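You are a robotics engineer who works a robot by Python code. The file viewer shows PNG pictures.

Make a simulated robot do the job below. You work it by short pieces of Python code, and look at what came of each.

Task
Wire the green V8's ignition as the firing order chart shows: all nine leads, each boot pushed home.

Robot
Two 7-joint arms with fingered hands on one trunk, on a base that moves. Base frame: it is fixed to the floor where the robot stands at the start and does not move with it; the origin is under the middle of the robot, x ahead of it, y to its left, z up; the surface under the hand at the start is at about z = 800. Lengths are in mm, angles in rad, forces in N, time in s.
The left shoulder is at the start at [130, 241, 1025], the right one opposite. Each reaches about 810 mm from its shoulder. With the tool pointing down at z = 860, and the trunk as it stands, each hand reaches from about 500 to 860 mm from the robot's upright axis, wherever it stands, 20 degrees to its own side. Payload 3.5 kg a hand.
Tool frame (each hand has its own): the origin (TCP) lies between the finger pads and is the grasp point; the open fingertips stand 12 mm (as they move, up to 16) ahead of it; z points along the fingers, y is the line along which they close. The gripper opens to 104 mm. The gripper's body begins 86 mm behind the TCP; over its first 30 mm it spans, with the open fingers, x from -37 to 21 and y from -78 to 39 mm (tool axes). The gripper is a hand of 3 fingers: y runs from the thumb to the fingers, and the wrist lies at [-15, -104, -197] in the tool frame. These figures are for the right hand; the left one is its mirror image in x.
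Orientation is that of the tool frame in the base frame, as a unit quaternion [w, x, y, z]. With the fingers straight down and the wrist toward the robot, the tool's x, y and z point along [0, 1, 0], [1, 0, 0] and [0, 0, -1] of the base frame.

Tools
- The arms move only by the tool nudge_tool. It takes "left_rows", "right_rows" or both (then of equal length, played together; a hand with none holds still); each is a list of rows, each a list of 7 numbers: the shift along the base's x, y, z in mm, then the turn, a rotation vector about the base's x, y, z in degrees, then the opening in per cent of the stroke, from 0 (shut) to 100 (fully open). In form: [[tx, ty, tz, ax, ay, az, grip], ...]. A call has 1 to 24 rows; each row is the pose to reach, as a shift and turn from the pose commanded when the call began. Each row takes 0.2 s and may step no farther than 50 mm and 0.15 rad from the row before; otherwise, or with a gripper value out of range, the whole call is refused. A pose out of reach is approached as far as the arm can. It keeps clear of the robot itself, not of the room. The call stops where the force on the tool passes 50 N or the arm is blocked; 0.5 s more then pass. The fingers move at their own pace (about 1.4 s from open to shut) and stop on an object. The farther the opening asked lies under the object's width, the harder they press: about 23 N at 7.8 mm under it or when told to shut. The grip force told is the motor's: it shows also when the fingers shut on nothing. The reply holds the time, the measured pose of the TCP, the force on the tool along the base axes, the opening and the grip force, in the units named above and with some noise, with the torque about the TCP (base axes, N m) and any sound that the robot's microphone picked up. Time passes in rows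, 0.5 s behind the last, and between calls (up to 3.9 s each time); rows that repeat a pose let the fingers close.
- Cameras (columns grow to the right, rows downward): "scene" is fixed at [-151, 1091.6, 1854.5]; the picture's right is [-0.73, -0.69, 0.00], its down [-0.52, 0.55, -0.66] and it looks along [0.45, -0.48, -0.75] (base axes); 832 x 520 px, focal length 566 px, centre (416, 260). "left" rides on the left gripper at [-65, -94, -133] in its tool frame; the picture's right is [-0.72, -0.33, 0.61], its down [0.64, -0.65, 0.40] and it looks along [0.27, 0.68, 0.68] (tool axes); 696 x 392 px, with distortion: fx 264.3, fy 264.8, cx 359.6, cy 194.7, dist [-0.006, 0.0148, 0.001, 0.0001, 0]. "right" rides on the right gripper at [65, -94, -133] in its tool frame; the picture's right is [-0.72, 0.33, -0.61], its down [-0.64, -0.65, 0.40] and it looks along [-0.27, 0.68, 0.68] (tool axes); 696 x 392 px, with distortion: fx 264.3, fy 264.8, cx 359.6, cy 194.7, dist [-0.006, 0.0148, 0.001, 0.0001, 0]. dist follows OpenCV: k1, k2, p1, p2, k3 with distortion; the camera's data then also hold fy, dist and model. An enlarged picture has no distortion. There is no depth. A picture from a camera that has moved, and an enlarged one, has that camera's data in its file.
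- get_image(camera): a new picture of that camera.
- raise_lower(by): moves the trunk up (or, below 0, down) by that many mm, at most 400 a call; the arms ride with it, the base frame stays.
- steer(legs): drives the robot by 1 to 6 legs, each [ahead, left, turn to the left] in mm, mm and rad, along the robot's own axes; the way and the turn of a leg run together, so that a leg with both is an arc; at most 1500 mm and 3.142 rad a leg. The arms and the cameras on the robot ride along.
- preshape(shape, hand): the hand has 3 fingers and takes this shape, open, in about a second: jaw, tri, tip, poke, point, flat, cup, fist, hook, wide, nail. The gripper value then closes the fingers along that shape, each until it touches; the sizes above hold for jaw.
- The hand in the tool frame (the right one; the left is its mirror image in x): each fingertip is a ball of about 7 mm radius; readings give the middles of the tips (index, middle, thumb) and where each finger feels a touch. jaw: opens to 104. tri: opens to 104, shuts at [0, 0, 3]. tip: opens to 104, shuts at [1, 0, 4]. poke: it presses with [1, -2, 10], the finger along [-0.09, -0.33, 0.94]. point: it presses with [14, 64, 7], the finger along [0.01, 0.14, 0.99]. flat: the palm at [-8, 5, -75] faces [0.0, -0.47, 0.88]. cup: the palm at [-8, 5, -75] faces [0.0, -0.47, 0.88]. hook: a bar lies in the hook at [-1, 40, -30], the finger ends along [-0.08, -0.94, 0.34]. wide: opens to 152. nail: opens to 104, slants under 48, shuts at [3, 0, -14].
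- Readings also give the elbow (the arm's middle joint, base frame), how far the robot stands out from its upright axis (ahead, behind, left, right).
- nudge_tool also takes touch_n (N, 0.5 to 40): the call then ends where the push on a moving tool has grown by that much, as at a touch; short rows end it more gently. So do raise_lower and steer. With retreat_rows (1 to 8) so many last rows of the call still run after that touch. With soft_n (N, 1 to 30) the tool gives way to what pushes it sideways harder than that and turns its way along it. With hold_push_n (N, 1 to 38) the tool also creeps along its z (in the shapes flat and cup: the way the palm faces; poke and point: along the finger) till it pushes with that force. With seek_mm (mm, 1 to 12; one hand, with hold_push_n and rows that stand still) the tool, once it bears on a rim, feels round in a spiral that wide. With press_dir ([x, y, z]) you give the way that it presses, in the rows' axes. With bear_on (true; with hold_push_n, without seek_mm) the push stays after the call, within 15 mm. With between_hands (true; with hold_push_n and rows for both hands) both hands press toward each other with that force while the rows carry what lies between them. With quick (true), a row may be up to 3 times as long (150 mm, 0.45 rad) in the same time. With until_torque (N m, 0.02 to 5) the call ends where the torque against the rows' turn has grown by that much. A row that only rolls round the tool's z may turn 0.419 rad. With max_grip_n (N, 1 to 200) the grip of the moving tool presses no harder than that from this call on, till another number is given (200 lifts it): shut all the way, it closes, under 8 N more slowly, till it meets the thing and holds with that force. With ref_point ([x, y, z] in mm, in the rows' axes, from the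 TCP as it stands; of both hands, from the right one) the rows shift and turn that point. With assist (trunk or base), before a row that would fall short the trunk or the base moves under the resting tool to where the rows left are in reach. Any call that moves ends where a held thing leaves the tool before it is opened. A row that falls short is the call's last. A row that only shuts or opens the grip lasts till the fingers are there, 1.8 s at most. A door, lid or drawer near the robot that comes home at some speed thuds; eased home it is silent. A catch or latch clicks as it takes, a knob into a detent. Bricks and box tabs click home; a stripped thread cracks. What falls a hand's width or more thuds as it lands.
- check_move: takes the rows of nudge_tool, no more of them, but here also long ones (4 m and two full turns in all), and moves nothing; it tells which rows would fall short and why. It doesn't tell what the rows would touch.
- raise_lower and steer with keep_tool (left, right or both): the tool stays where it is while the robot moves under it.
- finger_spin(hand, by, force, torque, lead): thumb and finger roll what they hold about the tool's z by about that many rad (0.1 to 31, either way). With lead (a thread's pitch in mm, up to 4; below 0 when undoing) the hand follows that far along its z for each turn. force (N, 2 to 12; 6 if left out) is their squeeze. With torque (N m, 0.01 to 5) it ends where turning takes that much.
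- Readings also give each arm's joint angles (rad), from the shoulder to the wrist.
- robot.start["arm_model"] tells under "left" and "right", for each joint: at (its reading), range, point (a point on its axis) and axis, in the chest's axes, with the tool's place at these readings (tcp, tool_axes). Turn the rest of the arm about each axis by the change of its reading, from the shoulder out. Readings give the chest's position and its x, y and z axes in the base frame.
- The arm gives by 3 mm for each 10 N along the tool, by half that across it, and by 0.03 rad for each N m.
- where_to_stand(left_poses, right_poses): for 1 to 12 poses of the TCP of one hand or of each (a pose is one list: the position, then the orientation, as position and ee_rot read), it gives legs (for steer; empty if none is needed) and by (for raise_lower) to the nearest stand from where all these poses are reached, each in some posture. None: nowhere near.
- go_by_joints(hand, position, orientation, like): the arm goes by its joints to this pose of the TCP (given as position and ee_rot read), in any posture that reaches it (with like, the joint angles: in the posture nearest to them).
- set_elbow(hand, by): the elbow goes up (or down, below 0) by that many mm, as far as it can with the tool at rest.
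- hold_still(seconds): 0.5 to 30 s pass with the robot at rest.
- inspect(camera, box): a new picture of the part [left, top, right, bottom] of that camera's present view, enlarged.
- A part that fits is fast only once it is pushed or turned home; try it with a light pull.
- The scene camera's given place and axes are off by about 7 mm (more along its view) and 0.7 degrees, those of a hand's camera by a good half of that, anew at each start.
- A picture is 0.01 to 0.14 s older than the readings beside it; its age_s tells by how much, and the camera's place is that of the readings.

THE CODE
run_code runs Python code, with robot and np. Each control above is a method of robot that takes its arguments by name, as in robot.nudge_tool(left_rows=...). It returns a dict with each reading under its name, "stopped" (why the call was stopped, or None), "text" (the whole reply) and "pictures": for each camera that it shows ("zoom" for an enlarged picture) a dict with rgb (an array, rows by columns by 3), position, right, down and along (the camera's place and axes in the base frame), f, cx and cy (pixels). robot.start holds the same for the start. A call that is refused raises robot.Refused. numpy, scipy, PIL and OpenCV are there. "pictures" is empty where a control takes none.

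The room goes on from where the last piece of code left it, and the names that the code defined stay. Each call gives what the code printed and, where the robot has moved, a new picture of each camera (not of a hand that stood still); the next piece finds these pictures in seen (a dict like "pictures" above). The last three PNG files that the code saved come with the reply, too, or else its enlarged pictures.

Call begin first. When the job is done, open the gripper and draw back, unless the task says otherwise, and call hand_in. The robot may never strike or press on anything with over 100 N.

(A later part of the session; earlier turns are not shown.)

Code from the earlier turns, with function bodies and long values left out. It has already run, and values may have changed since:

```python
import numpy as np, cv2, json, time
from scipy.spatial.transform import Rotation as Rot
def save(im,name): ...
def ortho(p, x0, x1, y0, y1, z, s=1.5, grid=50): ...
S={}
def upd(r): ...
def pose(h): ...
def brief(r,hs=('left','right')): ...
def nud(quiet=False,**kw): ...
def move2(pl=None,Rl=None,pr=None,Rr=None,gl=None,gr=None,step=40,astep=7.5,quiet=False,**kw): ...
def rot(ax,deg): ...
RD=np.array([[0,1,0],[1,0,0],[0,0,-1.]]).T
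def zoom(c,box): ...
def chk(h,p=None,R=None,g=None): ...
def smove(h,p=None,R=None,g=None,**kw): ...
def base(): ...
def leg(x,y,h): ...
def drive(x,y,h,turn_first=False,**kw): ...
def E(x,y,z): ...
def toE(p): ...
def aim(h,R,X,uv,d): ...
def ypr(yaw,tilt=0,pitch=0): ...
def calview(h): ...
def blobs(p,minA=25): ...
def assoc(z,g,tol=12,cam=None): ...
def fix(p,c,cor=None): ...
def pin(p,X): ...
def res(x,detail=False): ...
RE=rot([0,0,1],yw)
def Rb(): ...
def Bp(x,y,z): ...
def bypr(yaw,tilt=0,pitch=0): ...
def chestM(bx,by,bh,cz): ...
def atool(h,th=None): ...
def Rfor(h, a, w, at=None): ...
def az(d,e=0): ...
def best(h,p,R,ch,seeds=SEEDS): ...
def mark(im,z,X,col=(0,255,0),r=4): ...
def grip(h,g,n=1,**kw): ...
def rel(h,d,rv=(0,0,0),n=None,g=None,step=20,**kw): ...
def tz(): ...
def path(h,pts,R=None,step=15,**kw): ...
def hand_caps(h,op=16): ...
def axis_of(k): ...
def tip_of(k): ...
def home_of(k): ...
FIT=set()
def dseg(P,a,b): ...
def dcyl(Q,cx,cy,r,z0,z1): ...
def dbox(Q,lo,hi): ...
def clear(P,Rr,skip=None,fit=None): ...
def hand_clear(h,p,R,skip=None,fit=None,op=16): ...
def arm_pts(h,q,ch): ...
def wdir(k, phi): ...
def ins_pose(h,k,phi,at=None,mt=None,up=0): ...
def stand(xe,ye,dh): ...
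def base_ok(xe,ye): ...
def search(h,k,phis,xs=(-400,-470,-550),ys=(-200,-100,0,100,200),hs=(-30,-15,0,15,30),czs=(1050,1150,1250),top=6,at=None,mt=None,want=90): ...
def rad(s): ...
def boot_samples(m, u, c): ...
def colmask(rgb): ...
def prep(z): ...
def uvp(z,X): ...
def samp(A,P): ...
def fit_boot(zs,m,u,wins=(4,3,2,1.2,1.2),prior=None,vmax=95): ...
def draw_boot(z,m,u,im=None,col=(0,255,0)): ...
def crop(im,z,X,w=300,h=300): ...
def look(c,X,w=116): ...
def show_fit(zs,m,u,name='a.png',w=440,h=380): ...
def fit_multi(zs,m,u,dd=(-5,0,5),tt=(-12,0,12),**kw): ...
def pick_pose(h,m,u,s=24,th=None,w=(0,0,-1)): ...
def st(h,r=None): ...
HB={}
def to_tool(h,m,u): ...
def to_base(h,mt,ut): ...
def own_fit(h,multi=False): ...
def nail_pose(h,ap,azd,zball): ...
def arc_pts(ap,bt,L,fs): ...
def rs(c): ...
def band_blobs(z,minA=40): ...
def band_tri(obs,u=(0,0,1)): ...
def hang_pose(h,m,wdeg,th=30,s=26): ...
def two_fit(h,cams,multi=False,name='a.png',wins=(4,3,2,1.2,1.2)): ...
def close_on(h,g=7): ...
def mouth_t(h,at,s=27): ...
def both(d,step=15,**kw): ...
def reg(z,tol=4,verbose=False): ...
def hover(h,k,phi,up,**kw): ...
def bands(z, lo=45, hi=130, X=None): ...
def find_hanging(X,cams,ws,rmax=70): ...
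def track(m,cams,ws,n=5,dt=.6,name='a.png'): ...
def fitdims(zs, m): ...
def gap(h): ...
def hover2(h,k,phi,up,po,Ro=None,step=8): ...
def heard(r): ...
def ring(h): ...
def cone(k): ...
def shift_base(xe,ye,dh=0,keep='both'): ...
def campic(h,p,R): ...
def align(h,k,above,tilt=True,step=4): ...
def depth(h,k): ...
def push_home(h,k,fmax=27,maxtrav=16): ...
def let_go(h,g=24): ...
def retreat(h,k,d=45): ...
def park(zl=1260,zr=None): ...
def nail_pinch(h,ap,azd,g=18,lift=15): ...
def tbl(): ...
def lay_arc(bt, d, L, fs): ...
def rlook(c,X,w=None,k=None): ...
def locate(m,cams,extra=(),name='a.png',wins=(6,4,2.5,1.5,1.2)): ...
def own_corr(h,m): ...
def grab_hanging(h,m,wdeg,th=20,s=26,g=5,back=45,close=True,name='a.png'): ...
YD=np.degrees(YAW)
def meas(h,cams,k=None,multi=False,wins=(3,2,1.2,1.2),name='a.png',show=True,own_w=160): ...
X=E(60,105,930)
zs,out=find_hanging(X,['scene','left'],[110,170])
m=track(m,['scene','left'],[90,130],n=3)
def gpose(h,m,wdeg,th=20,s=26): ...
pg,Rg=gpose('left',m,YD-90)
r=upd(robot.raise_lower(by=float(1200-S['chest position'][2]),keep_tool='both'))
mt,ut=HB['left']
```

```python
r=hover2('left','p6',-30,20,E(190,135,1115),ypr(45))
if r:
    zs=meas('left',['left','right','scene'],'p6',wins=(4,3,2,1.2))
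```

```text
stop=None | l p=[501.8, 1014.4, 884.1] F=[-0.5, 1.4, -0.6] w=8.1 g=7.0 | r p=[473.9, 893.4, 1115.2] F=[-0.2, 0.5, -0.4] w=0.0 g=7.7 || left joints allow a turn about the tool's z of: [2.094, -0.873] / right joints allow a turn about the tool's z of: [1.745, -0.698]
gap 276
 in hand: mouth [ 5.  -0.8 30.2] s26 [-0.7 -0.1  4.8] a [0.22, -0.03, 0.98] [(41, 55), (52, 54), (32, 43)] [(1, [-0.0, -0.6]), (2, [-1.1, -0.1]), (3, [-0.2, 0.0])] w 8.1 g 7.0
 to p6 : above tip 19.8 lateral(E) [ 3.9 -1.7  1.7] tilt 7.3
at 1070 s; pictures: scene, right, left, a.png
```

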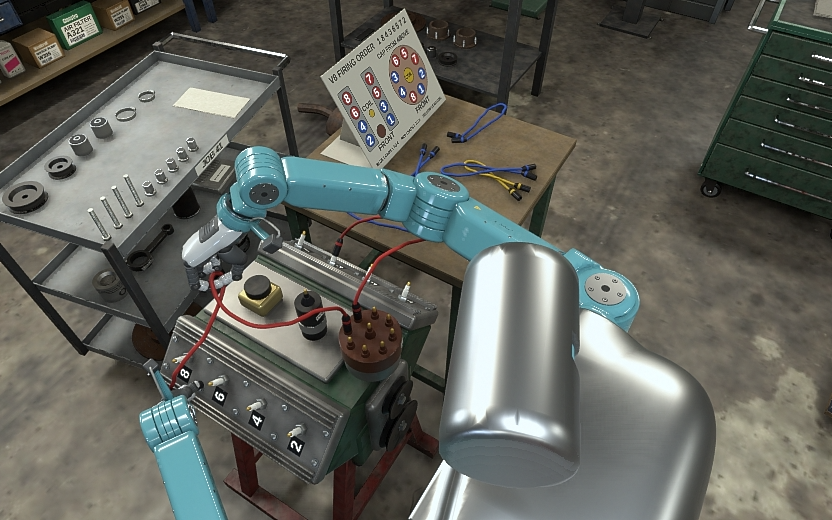

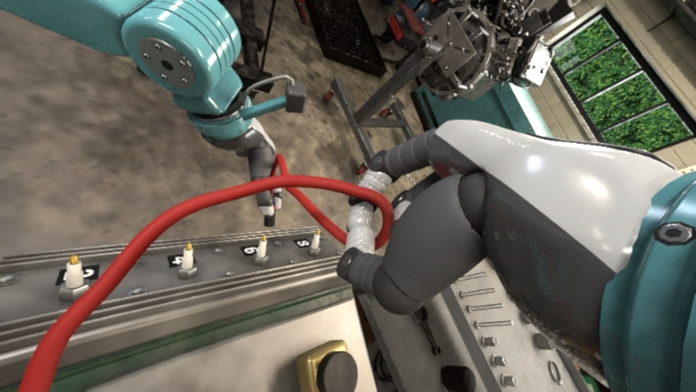

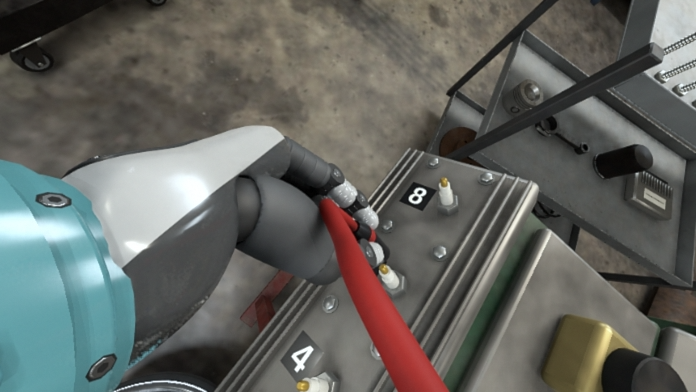

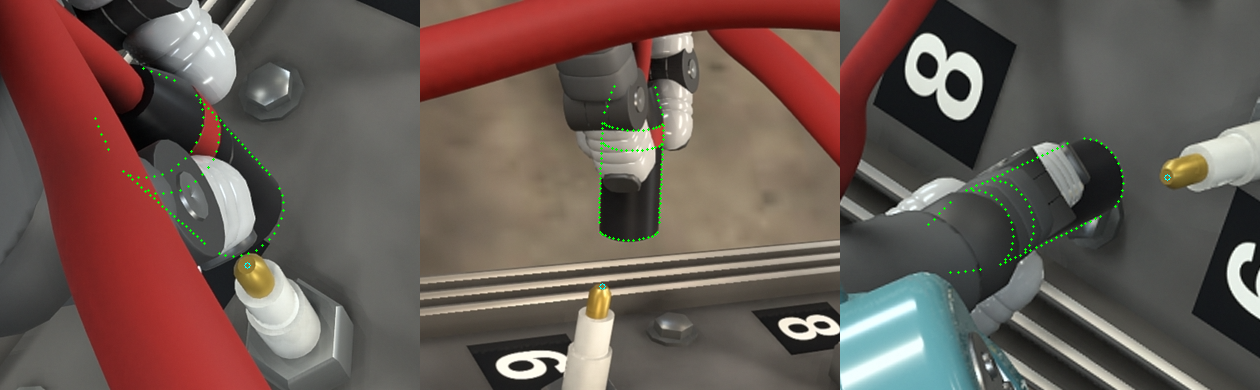

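```python
align('left','p6',5)
zs=meas('left',['left','right','scene'],'p6')
```

```text
in hand: mouth [ 4.7  0.8 29.4] s26 [-1.2  0.8  4. ] a [0.23, -0.0, 0.97] [(38, 55), (20, 52), (49, 52)] [None, (2, [-1.1, -0.0]), (3, [-0.3, 0.2])] w 8.8 g 6.9
 to p6 : above tip 5.6 lateral(E) [-0.3 -0.2  0.2] tilt 1.7
at 1075 s; pictures: scene, left, a.png
```

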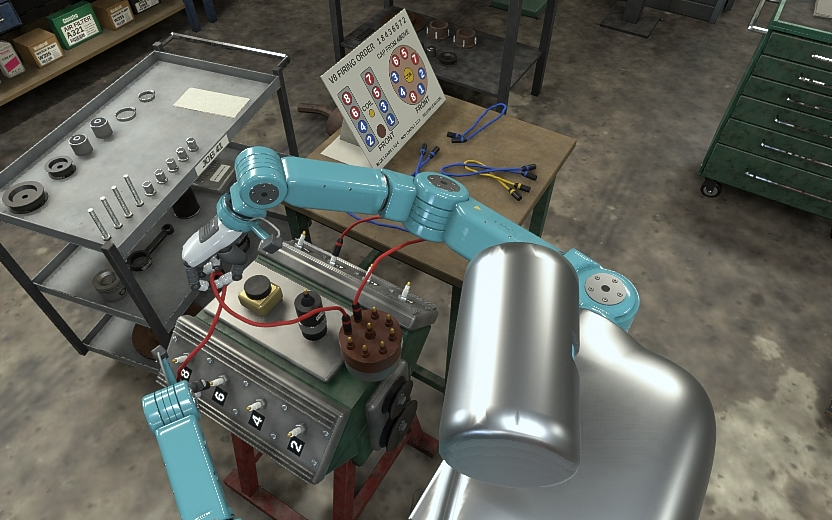

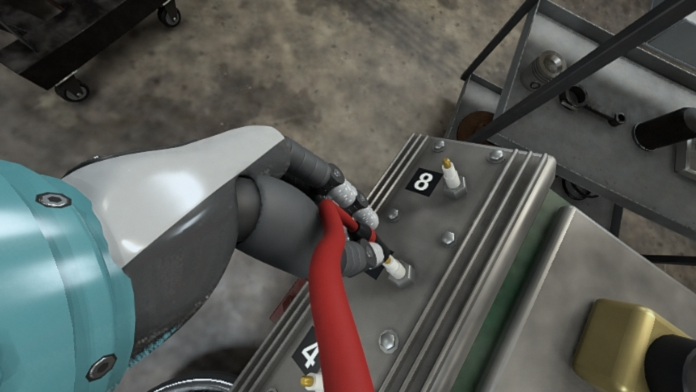

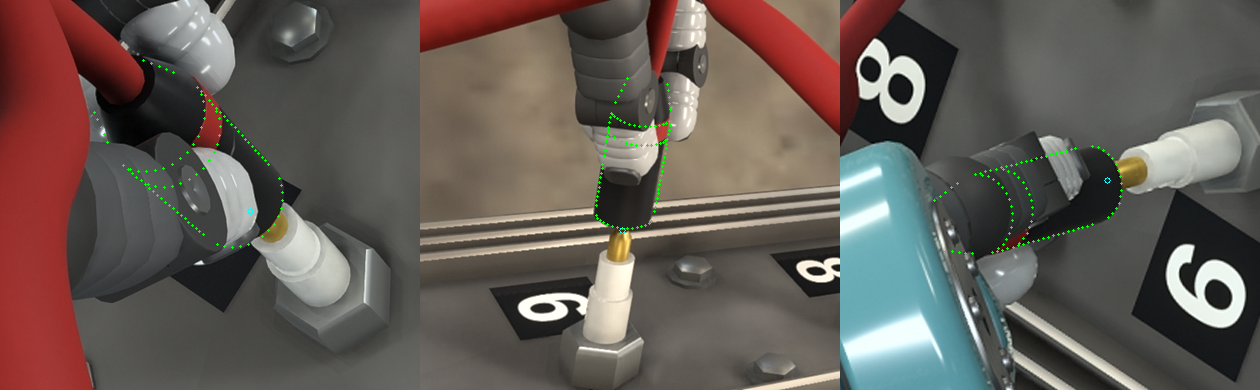

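```python
def insert(h,k,cams):
    a=axis_of(k);d=depth(h,k)
    r=rel(h,a*(15-d),step=2,touch_n=3,quiet=True);d=depth(h,k);print('first stop at depth %.1f'%d,bool(r['stopped']))
    ok=False
    if d>6.5: ok=push_home(h,k)
    ims=[cv2.resize(look(c,tip_of(k),100 if c=='scene' else 140)['rgb'],(560,330)) for c in cams];save(np.hstack(ims),'a.png')
    return ok
ok=insert('left','p6',['right','scene'])
```

```text
stop=stopped in row 11 (left hand): the force on the tool changed by as much as was asked; the commanded pose now lies on the row's line, as far along as the tool got | l p=[505.6, 992.5, 863.1] F=[-1.6, 0.3, -0.1] w=8.7 g=9.0 || left joints allow a turn about the tool's z of: [1.222, -0.698] / stopped in row 11 (left hand): the force on the tool changed by as much as was asked; the commanded pose now lies on the row's line, as far along as the tool got
first stop at depth 10.2 True
  depth~13.1 F=4.0 side=1.3 w=7.5 g=22 
  depth~13.9 F=5.9 side=1.2 w=7.6 g=22 
  depth~14.4 F=8.9 side=2.0 w=7.5 g=22 
  depth~17.1 F=12.4 side=1.0 w=7.6 g=22 
  depth~17.5 F=14.2 side=1.5 w=7.6 g=22 
  depth~17.5 F=15.8 side=1.4 w=7.7 g=22 
  depth~21.3 F=11.8 side=2.9 w=7.7 g=22 ['heard: snap']
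  depth~21.6 F=14.0 side=1.4 w=7.7 g=22 
  snapped True F after easing [-0.7, 6.1, 5.4]
at 1087 s; pictures: scene, left, a.png
```

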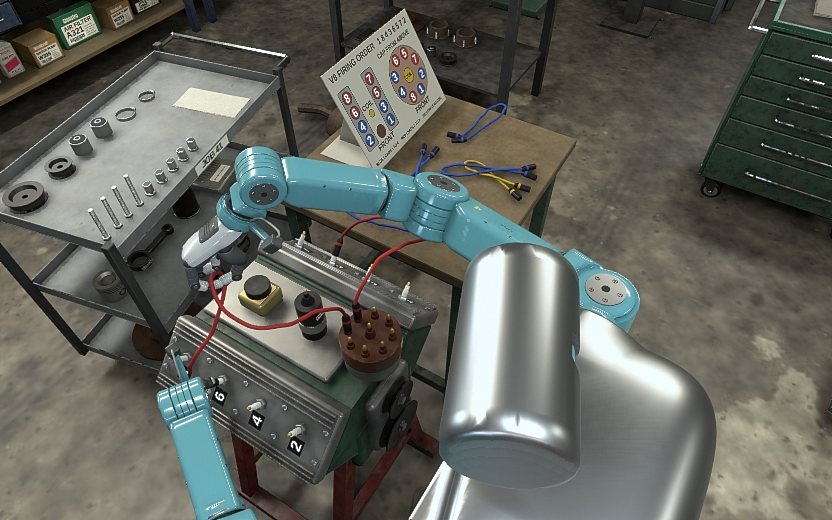

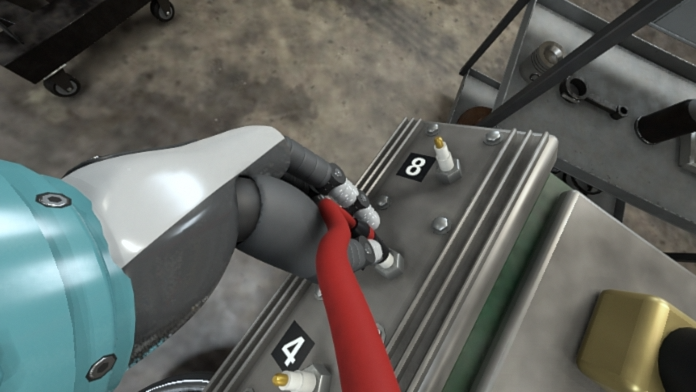

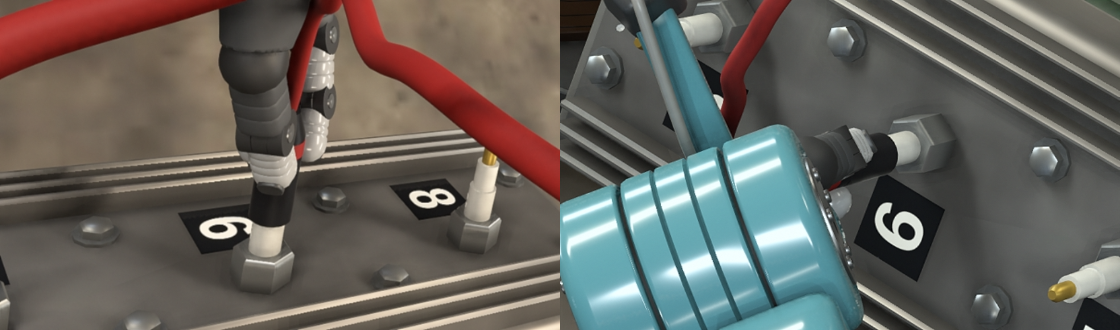

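```python
let_go('left');FIT.add('p6')
retreat('left','p6')
print(toE(pose('left')[0]),S['left_contact_force'])
path('left',[E(120,340,980),E(-20,340,1020)],step=25,quiet=True)
z=look('right',tip_of('p6'),150);z2=look('scene',tip_of('p6'),110);save(np.hstack([z['rgb'][:390],cv2.resize(z2['rgb'],(624,390))]),'a.png')
```

```text
[213.4 255.3 875.8] [-0.4, 0.2, -0.6]
NOT MOVED left hand would fall short: row 13 (row 13: joint 4 at its end (1 is at the shoulder); short by 8.0 mm and 0.0 rad; the last pose is in reach with the trunk moved by 50.0 mm; with assist the robot looks for a place from which the rows are in reach)
at 1094 s; pictures: scene, left, a.png
```

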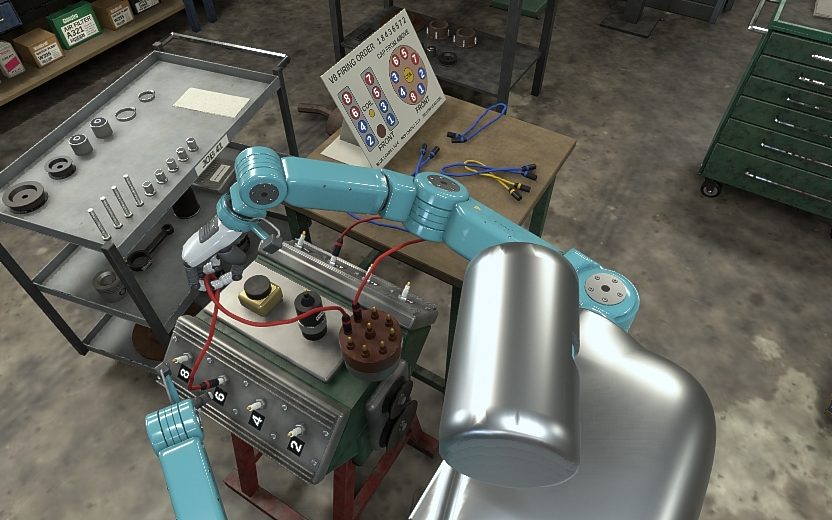

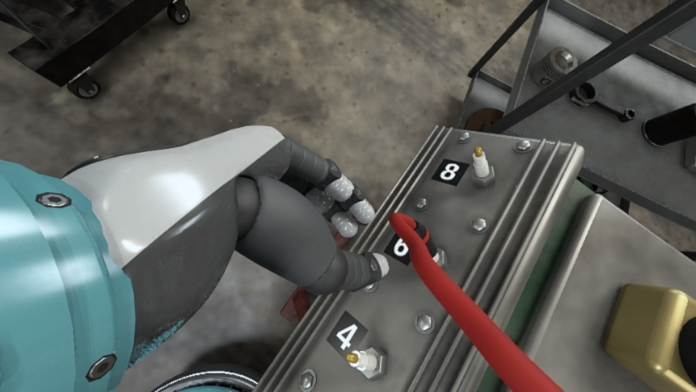

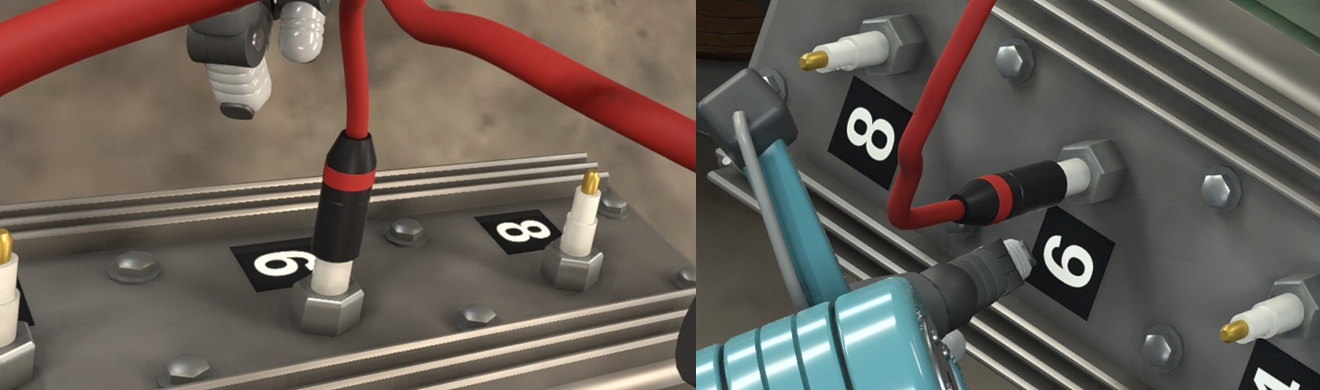

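```python
path('left',[E(130,340,960),E(40,370,980)],step=25,quiet=True)
smove('right',E(190,160,1170),step=12,quiet=True)
print(S['right_contact_force'])
nud(quiet=True,right_rows=[[0,0,0,0,0,0,g] for g in (10,20,30,45,60,60)],max_grip_n=200)
upd(robot.hold_still(seconds=2))
```

```text
[-0.1, 0.9, -2.1]
at 1106 s; pictures: scene, right, left
```

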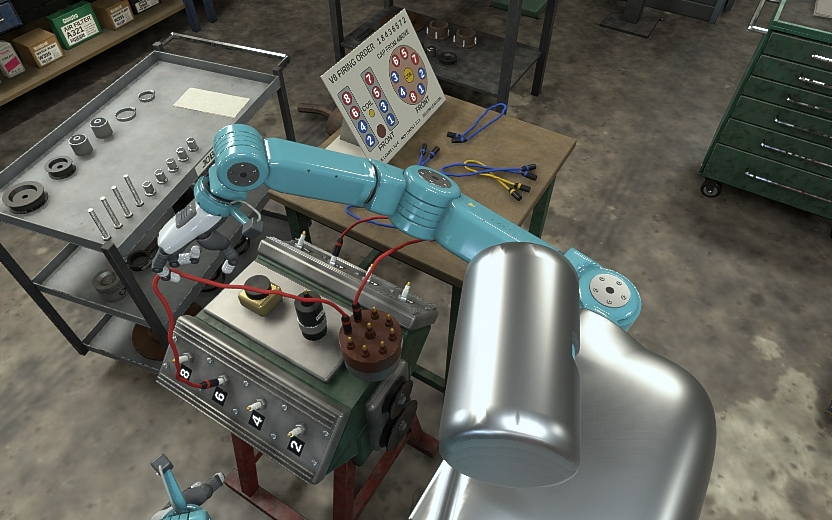

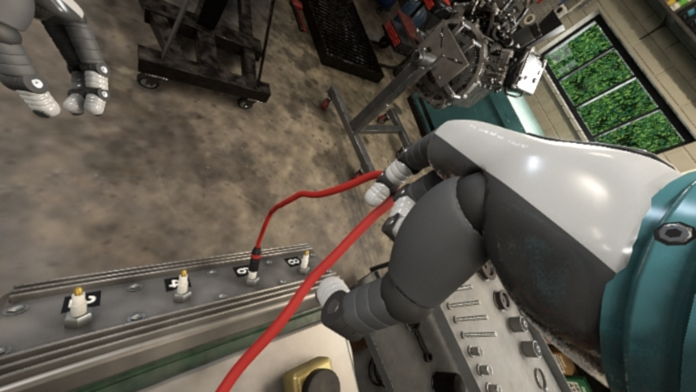

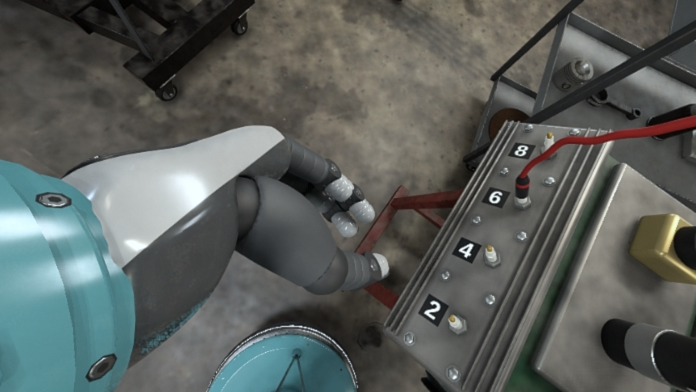

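```python
nud(quiet=True,right_rows=[[0,0,0,0,0,0,g] for g in (70,80,90,100,100)])
upd(robot.hold_still(seconds=1))
a=look('scene',E(200,150,1120),260)['rgb']
rel('right',RE@[5,15,30],step=6,touch_n=3)
upd(robot.hold_still(seconds=1))
b=look('scene',E(200,150,1120),260)['rgb']
save(np.hstack([cv2.resize(x,(640,400)) for x in (a,b)]),'a.png')
```

```text
stop=None | r p=[470.0, 931.3, 1200.6] F=[0.2, -1.0, -0.4] w=92.0 g=0.0 || right joints allow a turn about the tool's z of: [1.396, -0.349]
at 1117 s; pictures: scene, right, a.png
```

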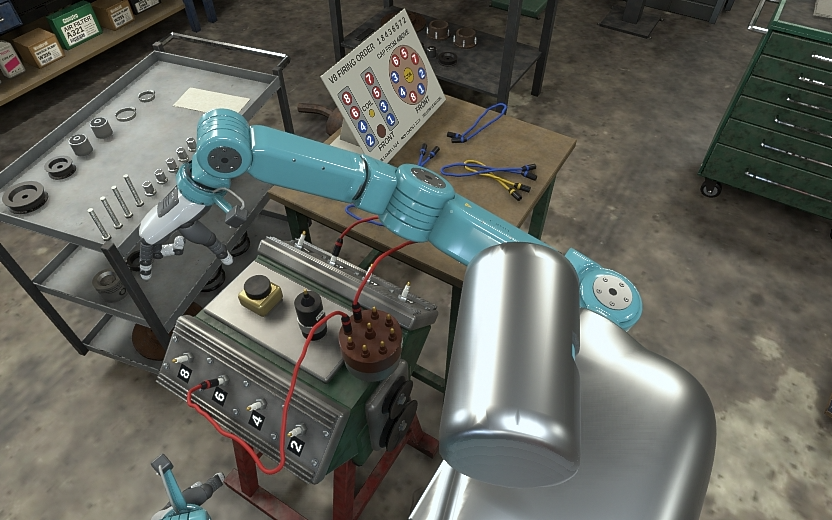

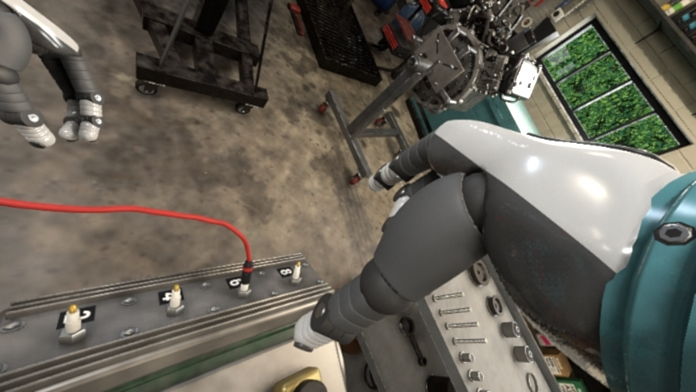

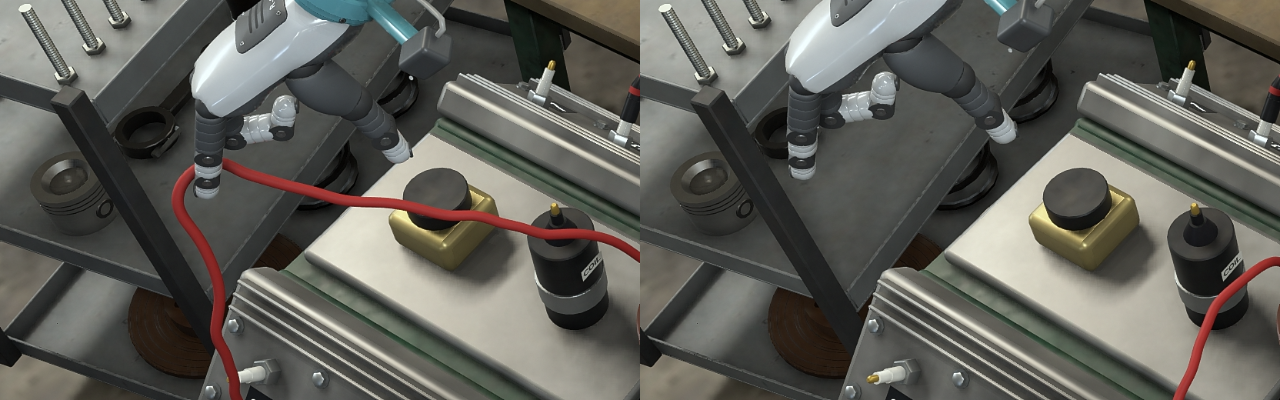

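```python
path('left',[E(30,430,1020),E(30,440,1120)],step=25,quiet=True)
r=upd(robot.raise_lower(by=130));brief(r);print(S['chest position'])
print(toE(pose('left')[0]),toE(pose('right')[0]))
smove('right',E(-10,-60,1330),ypr(20),step=30,quiet=True)
print(np.round(S['left_joint angles'],2),np.round(S['right_joint angles'],2))
save(tbl(),'a.png')
```

```text
stop=None | l p=[251.4, 1156.4, 1249.7] F=[0.2, -0.2, 1.0] w=24.0 g=0.0 | r p=[470.4, 932.1, 1327.8] F=[-0.5, 0.3, -0.4] w=92.0 g=0.1
[-112.5, 796.4, 1328.7]
[  30.3  440.3 1249.7] [ 195.6  173.9 1327.8]
[ 0.9  1.1 -0.3  2.1  1.4 -1.7  2.1] [ 1.6  0.9 -0.8  2.1  1.5 -1.8  0.7]
at 1127 s; pictures: scene, right, left, a.png
```

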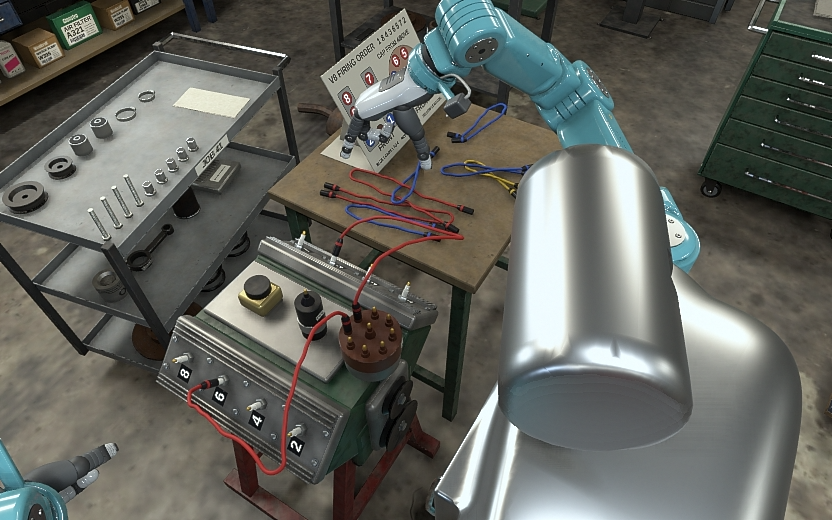

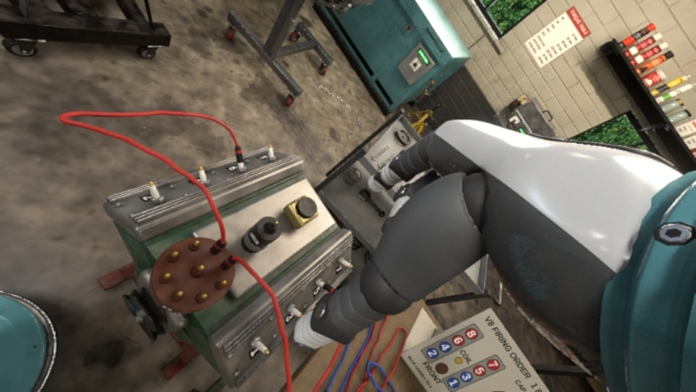

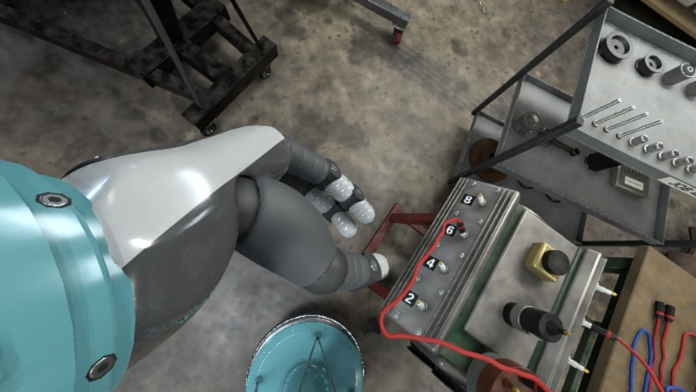

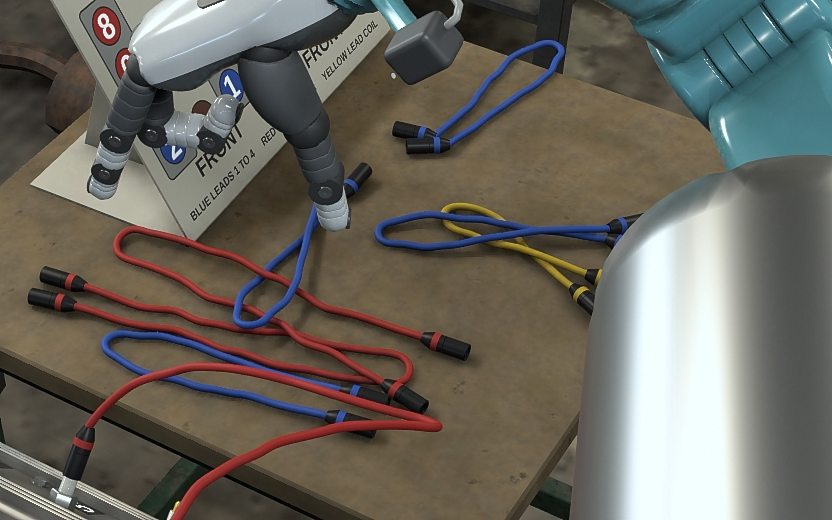

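```python
print(S['stands out'])
smove('left',Bp(430,290,1300),bypr(0),step=30,quiet=True)
smove('right',Bp(450,-240,1330),bypr(0),step=30,quiet=True)
drive(*stand(-540,170,0))
drive(*stand(-540,-620,0))
print(np.round(S['left_joint angles'],2),np.round(S['right_joint angles'],2))
save(zoom('scene',[420,130,560,217])['rgb'],'a.png')
```

```text
[484.0, 240.0, 578.0, 550.0]
stop=None | l p=[113.1, 1142.4, 1299.7] F=[-0.1, -0.1, 0.5] w=24.0 g=0.0 | r p=[243.1, 631.1, 1330.7] F=[-0.7, 0.1, 0.0] w=92.0 g=0.2
base [-244.5, 772.7, 0.209]
stop=None | l p=[282.4, 371.4, 1299.6] F=[0.5, -0.8, -0.2] w=24.0 g=0.1 | r p=[412.9, -139.8, 1331.3] F=[-0.2, -0.1, 0.6] w=92.0 g=0.0
base [-73.1, -8.7, 0.213]
[ 1.5  1.1 -0.8  2.1  1.3 -1.8  0.9] [ 1.8  0.9 -1.   2.   1.3 -1.8  1. ]
at 1140 s; pictures: scene, right, left, a.png
```

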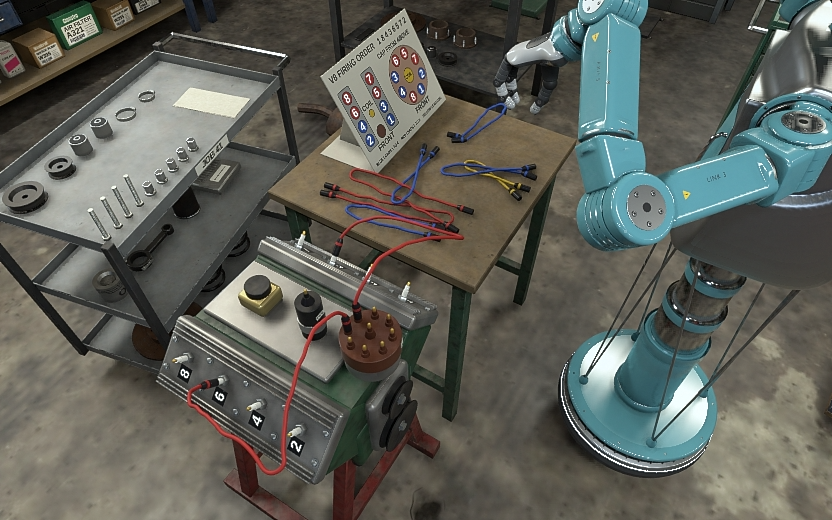

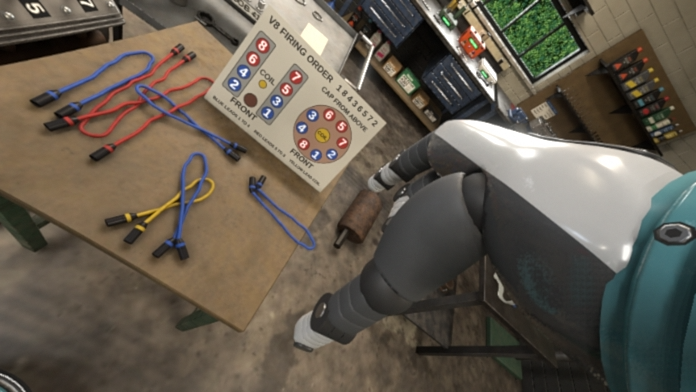

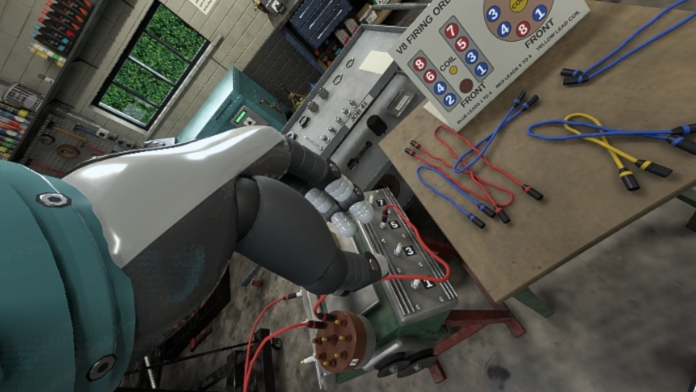

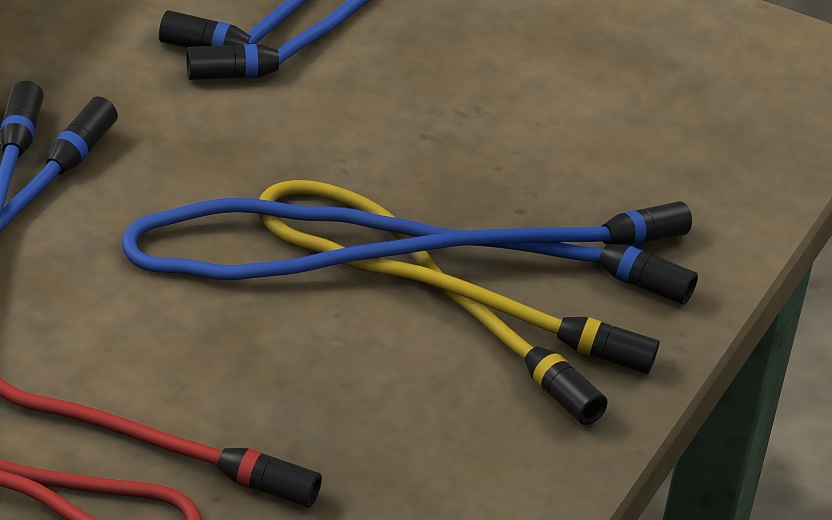

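```python
X=np.array([600,90,805.])
zs=[fix(look(c,X,w),c) if False else look(c,X,w) for c,w in (('scene',130),('left',230),('right',170))]
ims=[ortho(z,400,760,-80,240,803,1.5,50) for z in zs]
print([i.shape for i in ims])
save(np.hstack(ims),'a.png')
```

```text
[(540, 480, 3), (540, 480, 3), (540, 480, 3)]
at 1142 s; pictures: a.png
```

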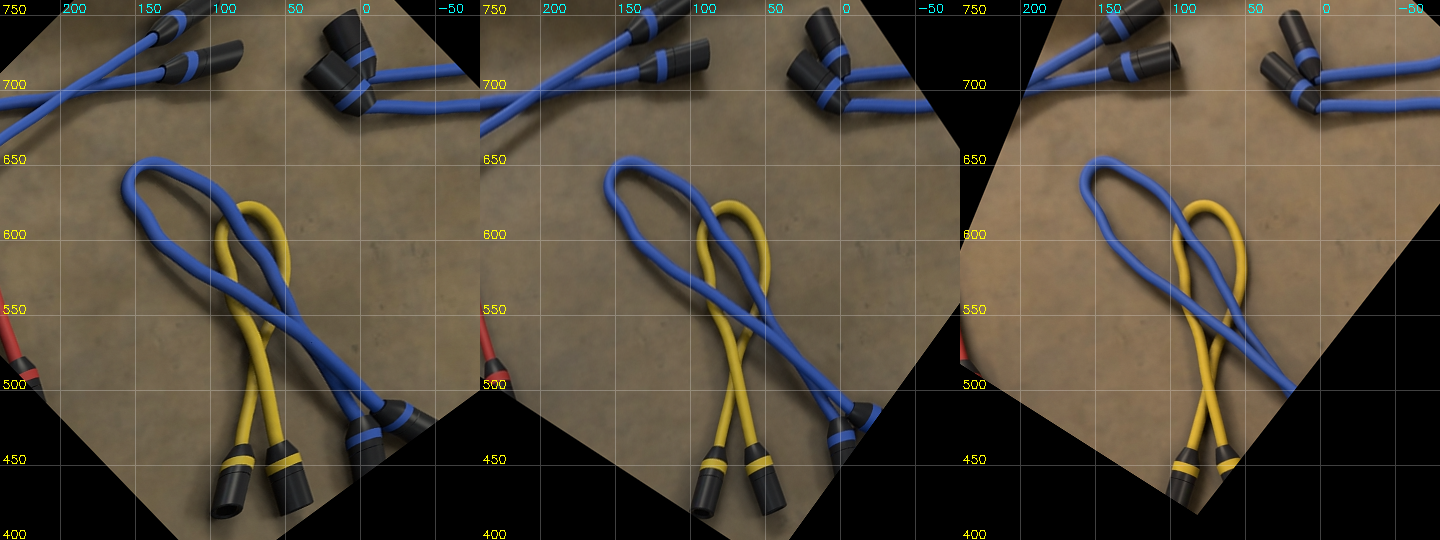

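```python
def q_of(R): q=Rot.from_matrix(R).as_quat();return [float(q[3]),*map(float,q[:3])]
def P7(p,R): return [*map(float,p),*q_of(R)]
pn,Rn=nail_pose('right',[647,148],44,807)
R2=rot([0,0,1],10)@RD
ps=[P7(pn,Rn),P7([520,40,1120],rot([0,0,1],25)@RD),P7([660,-70,1130],R2),P7([347,-126,800],R2)]
print(robot.where_to_stand(right_poses=ps)['text'])
print(robot.where_to_stand(right_poses=ps[:3])['text'])
print(S['chest position'],S['trunk travel left (down, up)'])
```

```text
legs: [[150.0, 75.0, 0.0], [0.0, 0.0, 0.262]]
by: -100.0
legs: [[150.0, 75.0, 0.0]]
by: -200.0
[-57.6, 0.3, 1329.8] [-425.0, 329.0]
at 1145 s; pictures: scene
```

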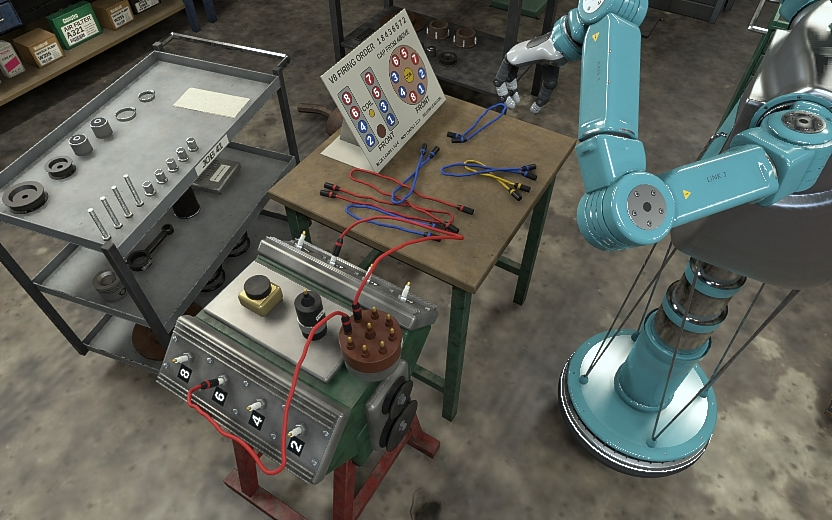

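```python
drive(*stand(-410,-550,0))
r=upd(robot.raise_lower(by=-80));brief(r)
r=upd(robot.raise_lower(by=-90,keep_tool='left'));brief(r);print(S['chest position'])
print(chk('right',pn+[0,0,50],Rn,18), chk('right',pn+[0,0,-6],Rn,18)[0])
smove('right',pn+[0,0,80],Rn,g=18,step=30,quiet=True)
zs=[look(c,[647,148,805],w) for c,w in (('scene',90),('right',200),('left',140))]
ims=[ortho(z,590,700,90,200,804,4,10) for z in zs]
save(np.hstack(ims),'a.png')
```

```text
stop=None | l p=[391.7, 472.4, 1299.7] F=[0.0, 0.3, 0.4] w=24.0 g=0.0 | r p=[522.1, -38.9, 1330.6] F=[-0.4, 0.3, 0.1] w=92.0 g=0.1
base [33.0, 97.8, 0.215]
stop=None | l p=[391.7, 473.2, 1221.3] F=[0.5, 0.5, 0.0] w=24.0 g=0.1 | r p=[521.0, -38.1, 1251.8] F=[-0.3, -0.4, 0.3] w=92.0 g=0.1
stop=None | l p=[392.2, 472.7, 1219.9] F=[0.5, -0.5, -0.6] w=24.0 g=0.0 | r p=[523.0, -39.1, 1160.6] F=[1.2, 0.3, -0.9] w=92.0 g=0.1
[92.7, 111.1, 1162.8]
(True, 'every row is in reach\nright fingertips at the last pose, as now bent (base frame): [[692.0, 188.0, 841.0], [653.0, 138.0, 890.0], [607.0, 106.0, 842.0]]') True
at 1156 s; pictures: scene, right, left, a.png
```

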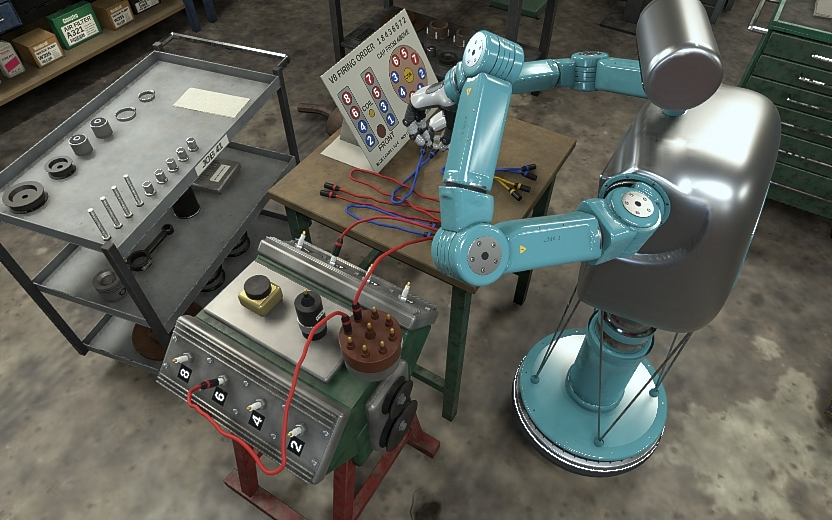

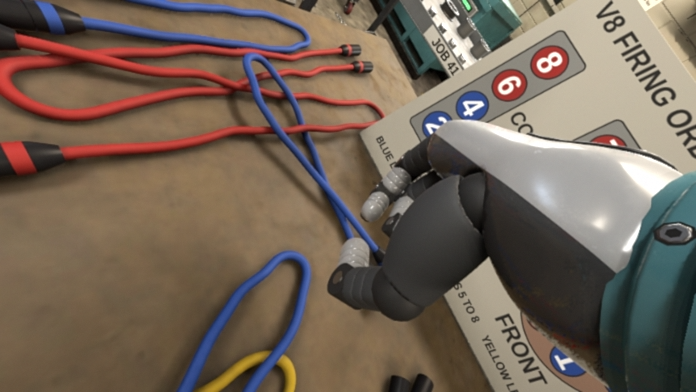

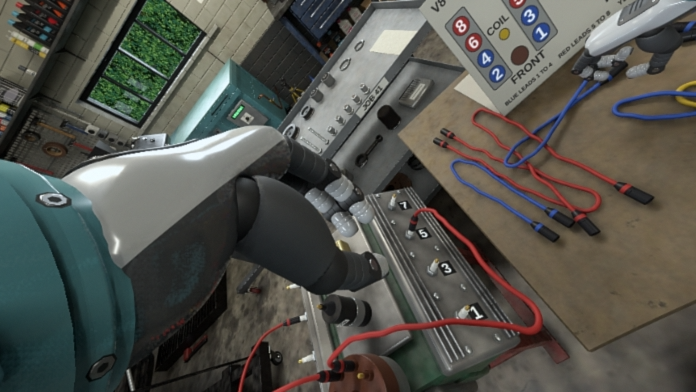

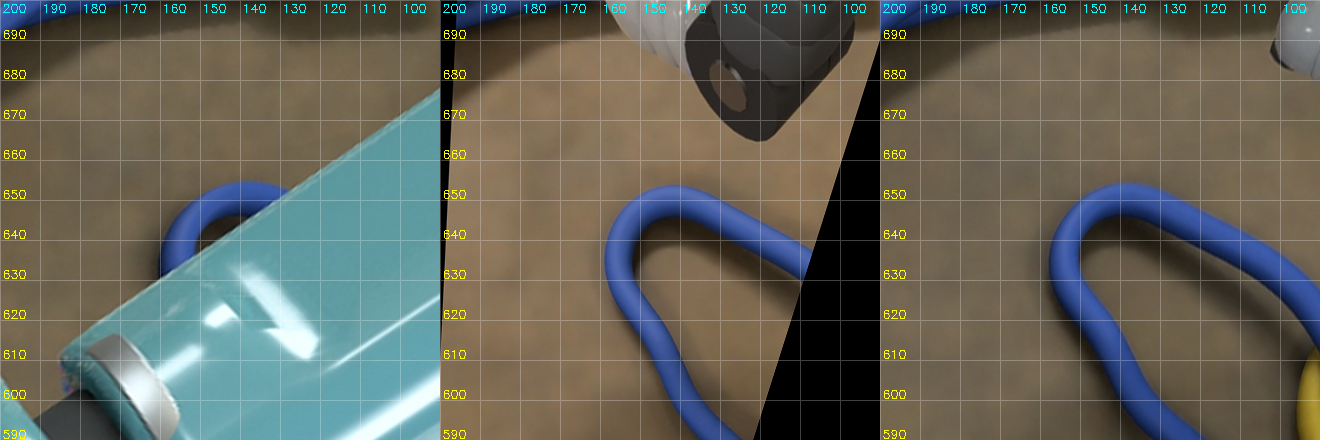

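```python
print(toE(S['left_elbow']))
z=nail_pinch('right',[646,151],44)
save(z['rgb'],'a.png')
```

```text
[-156.6  -63.8 1214.5]
stop=stopped in row 5 (right hand): the force on the tool changed by as much as was asked; the commanded pose now lies on the row's line, as far along as the tool got | r p=[647.4, 151.7, 793.9] F=[-0.2, 1.1, 1.8] w=17.9 g=0.1 || right joints allow a turn about the tool's z of: [1.745, -1.047] / stopped in row 5 (right hand): the force on the tool changed by as much as was asked; the commanded pose now lies on the row's line, as far along as the tool got
 tips [[3.0, 17.8, -13.3], [-8.7, -3.6, -47.8], [2.0, -17.0, -15.1]] touch [[5.6, 12.1, -6.2], None, None]
stop=None | r p=[647.6, 151.0, 794.5] F=[0.2, 1.4, 3.1] w=1.3 g=5.5 || right joints allow a turn about the tool's z of: [1.745, -1.047]
stop=None | r p=[647.7, 151.7, 807.6] F=[0.1, -0.7, 0.8] w=0.5 g=5.9 || right joints allow a turn about the tool's z of: [1.92, -1.047]
 tips [[4.1, 7.0, -12.5], [-8.4, -2.7, -59.0], [3.6, -10.5, -14.1]] touch None
at 1164 s; pictures: scene, right, a.png
```

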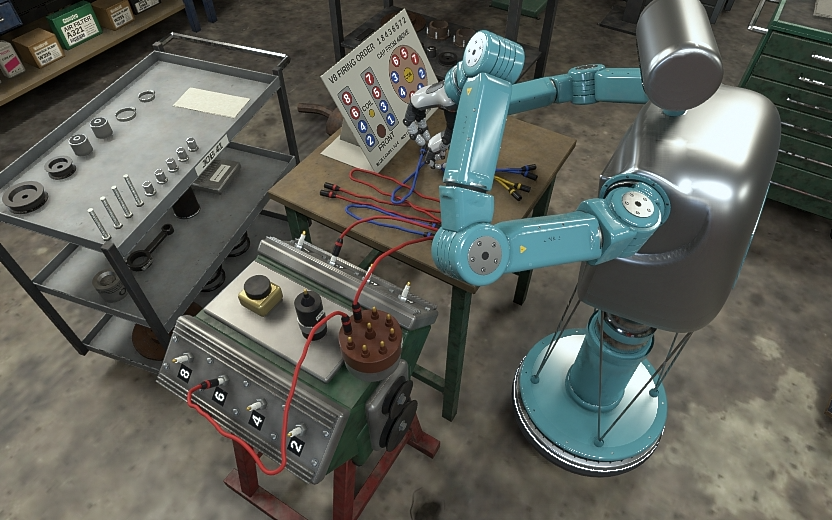

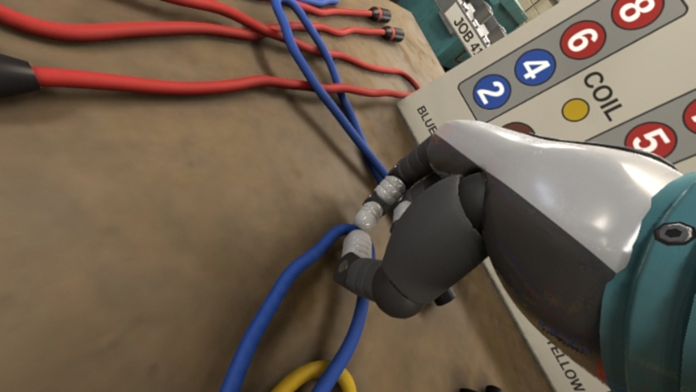

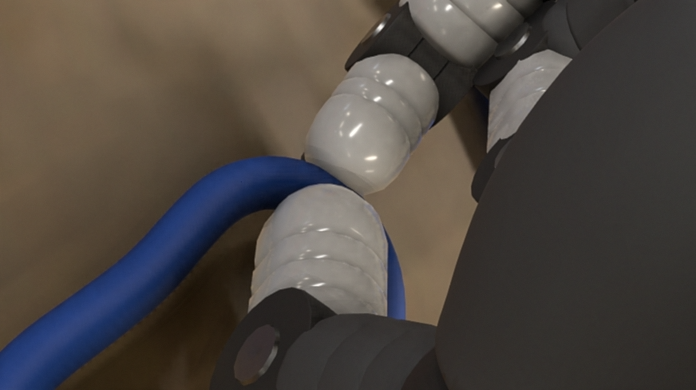

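```python
r=rel('right',[-4,-4,30],step=6);st('right',r)
a=look('right',pose('right')[0]+[0,0,12],200);b=look('left',pose('right')[0],120)
save(np.hstack([a['rgb'],b['rgb']]),'a.png')
```

```text
stop=None | r p=[643.5, 145.4, 838.1] F=[1.1, 0.0, -0.1] w=0.8 g=5.9 || right joints allow a turn about the tool's z of: [1.92, -1.222]
 tips [[3.9, 6.1, -12.8], [-8.4, -2.7, -59.0], [3.6, -10.5, -14.1]] touch None
at 1165 s; pictures: scene, right, a.png
```

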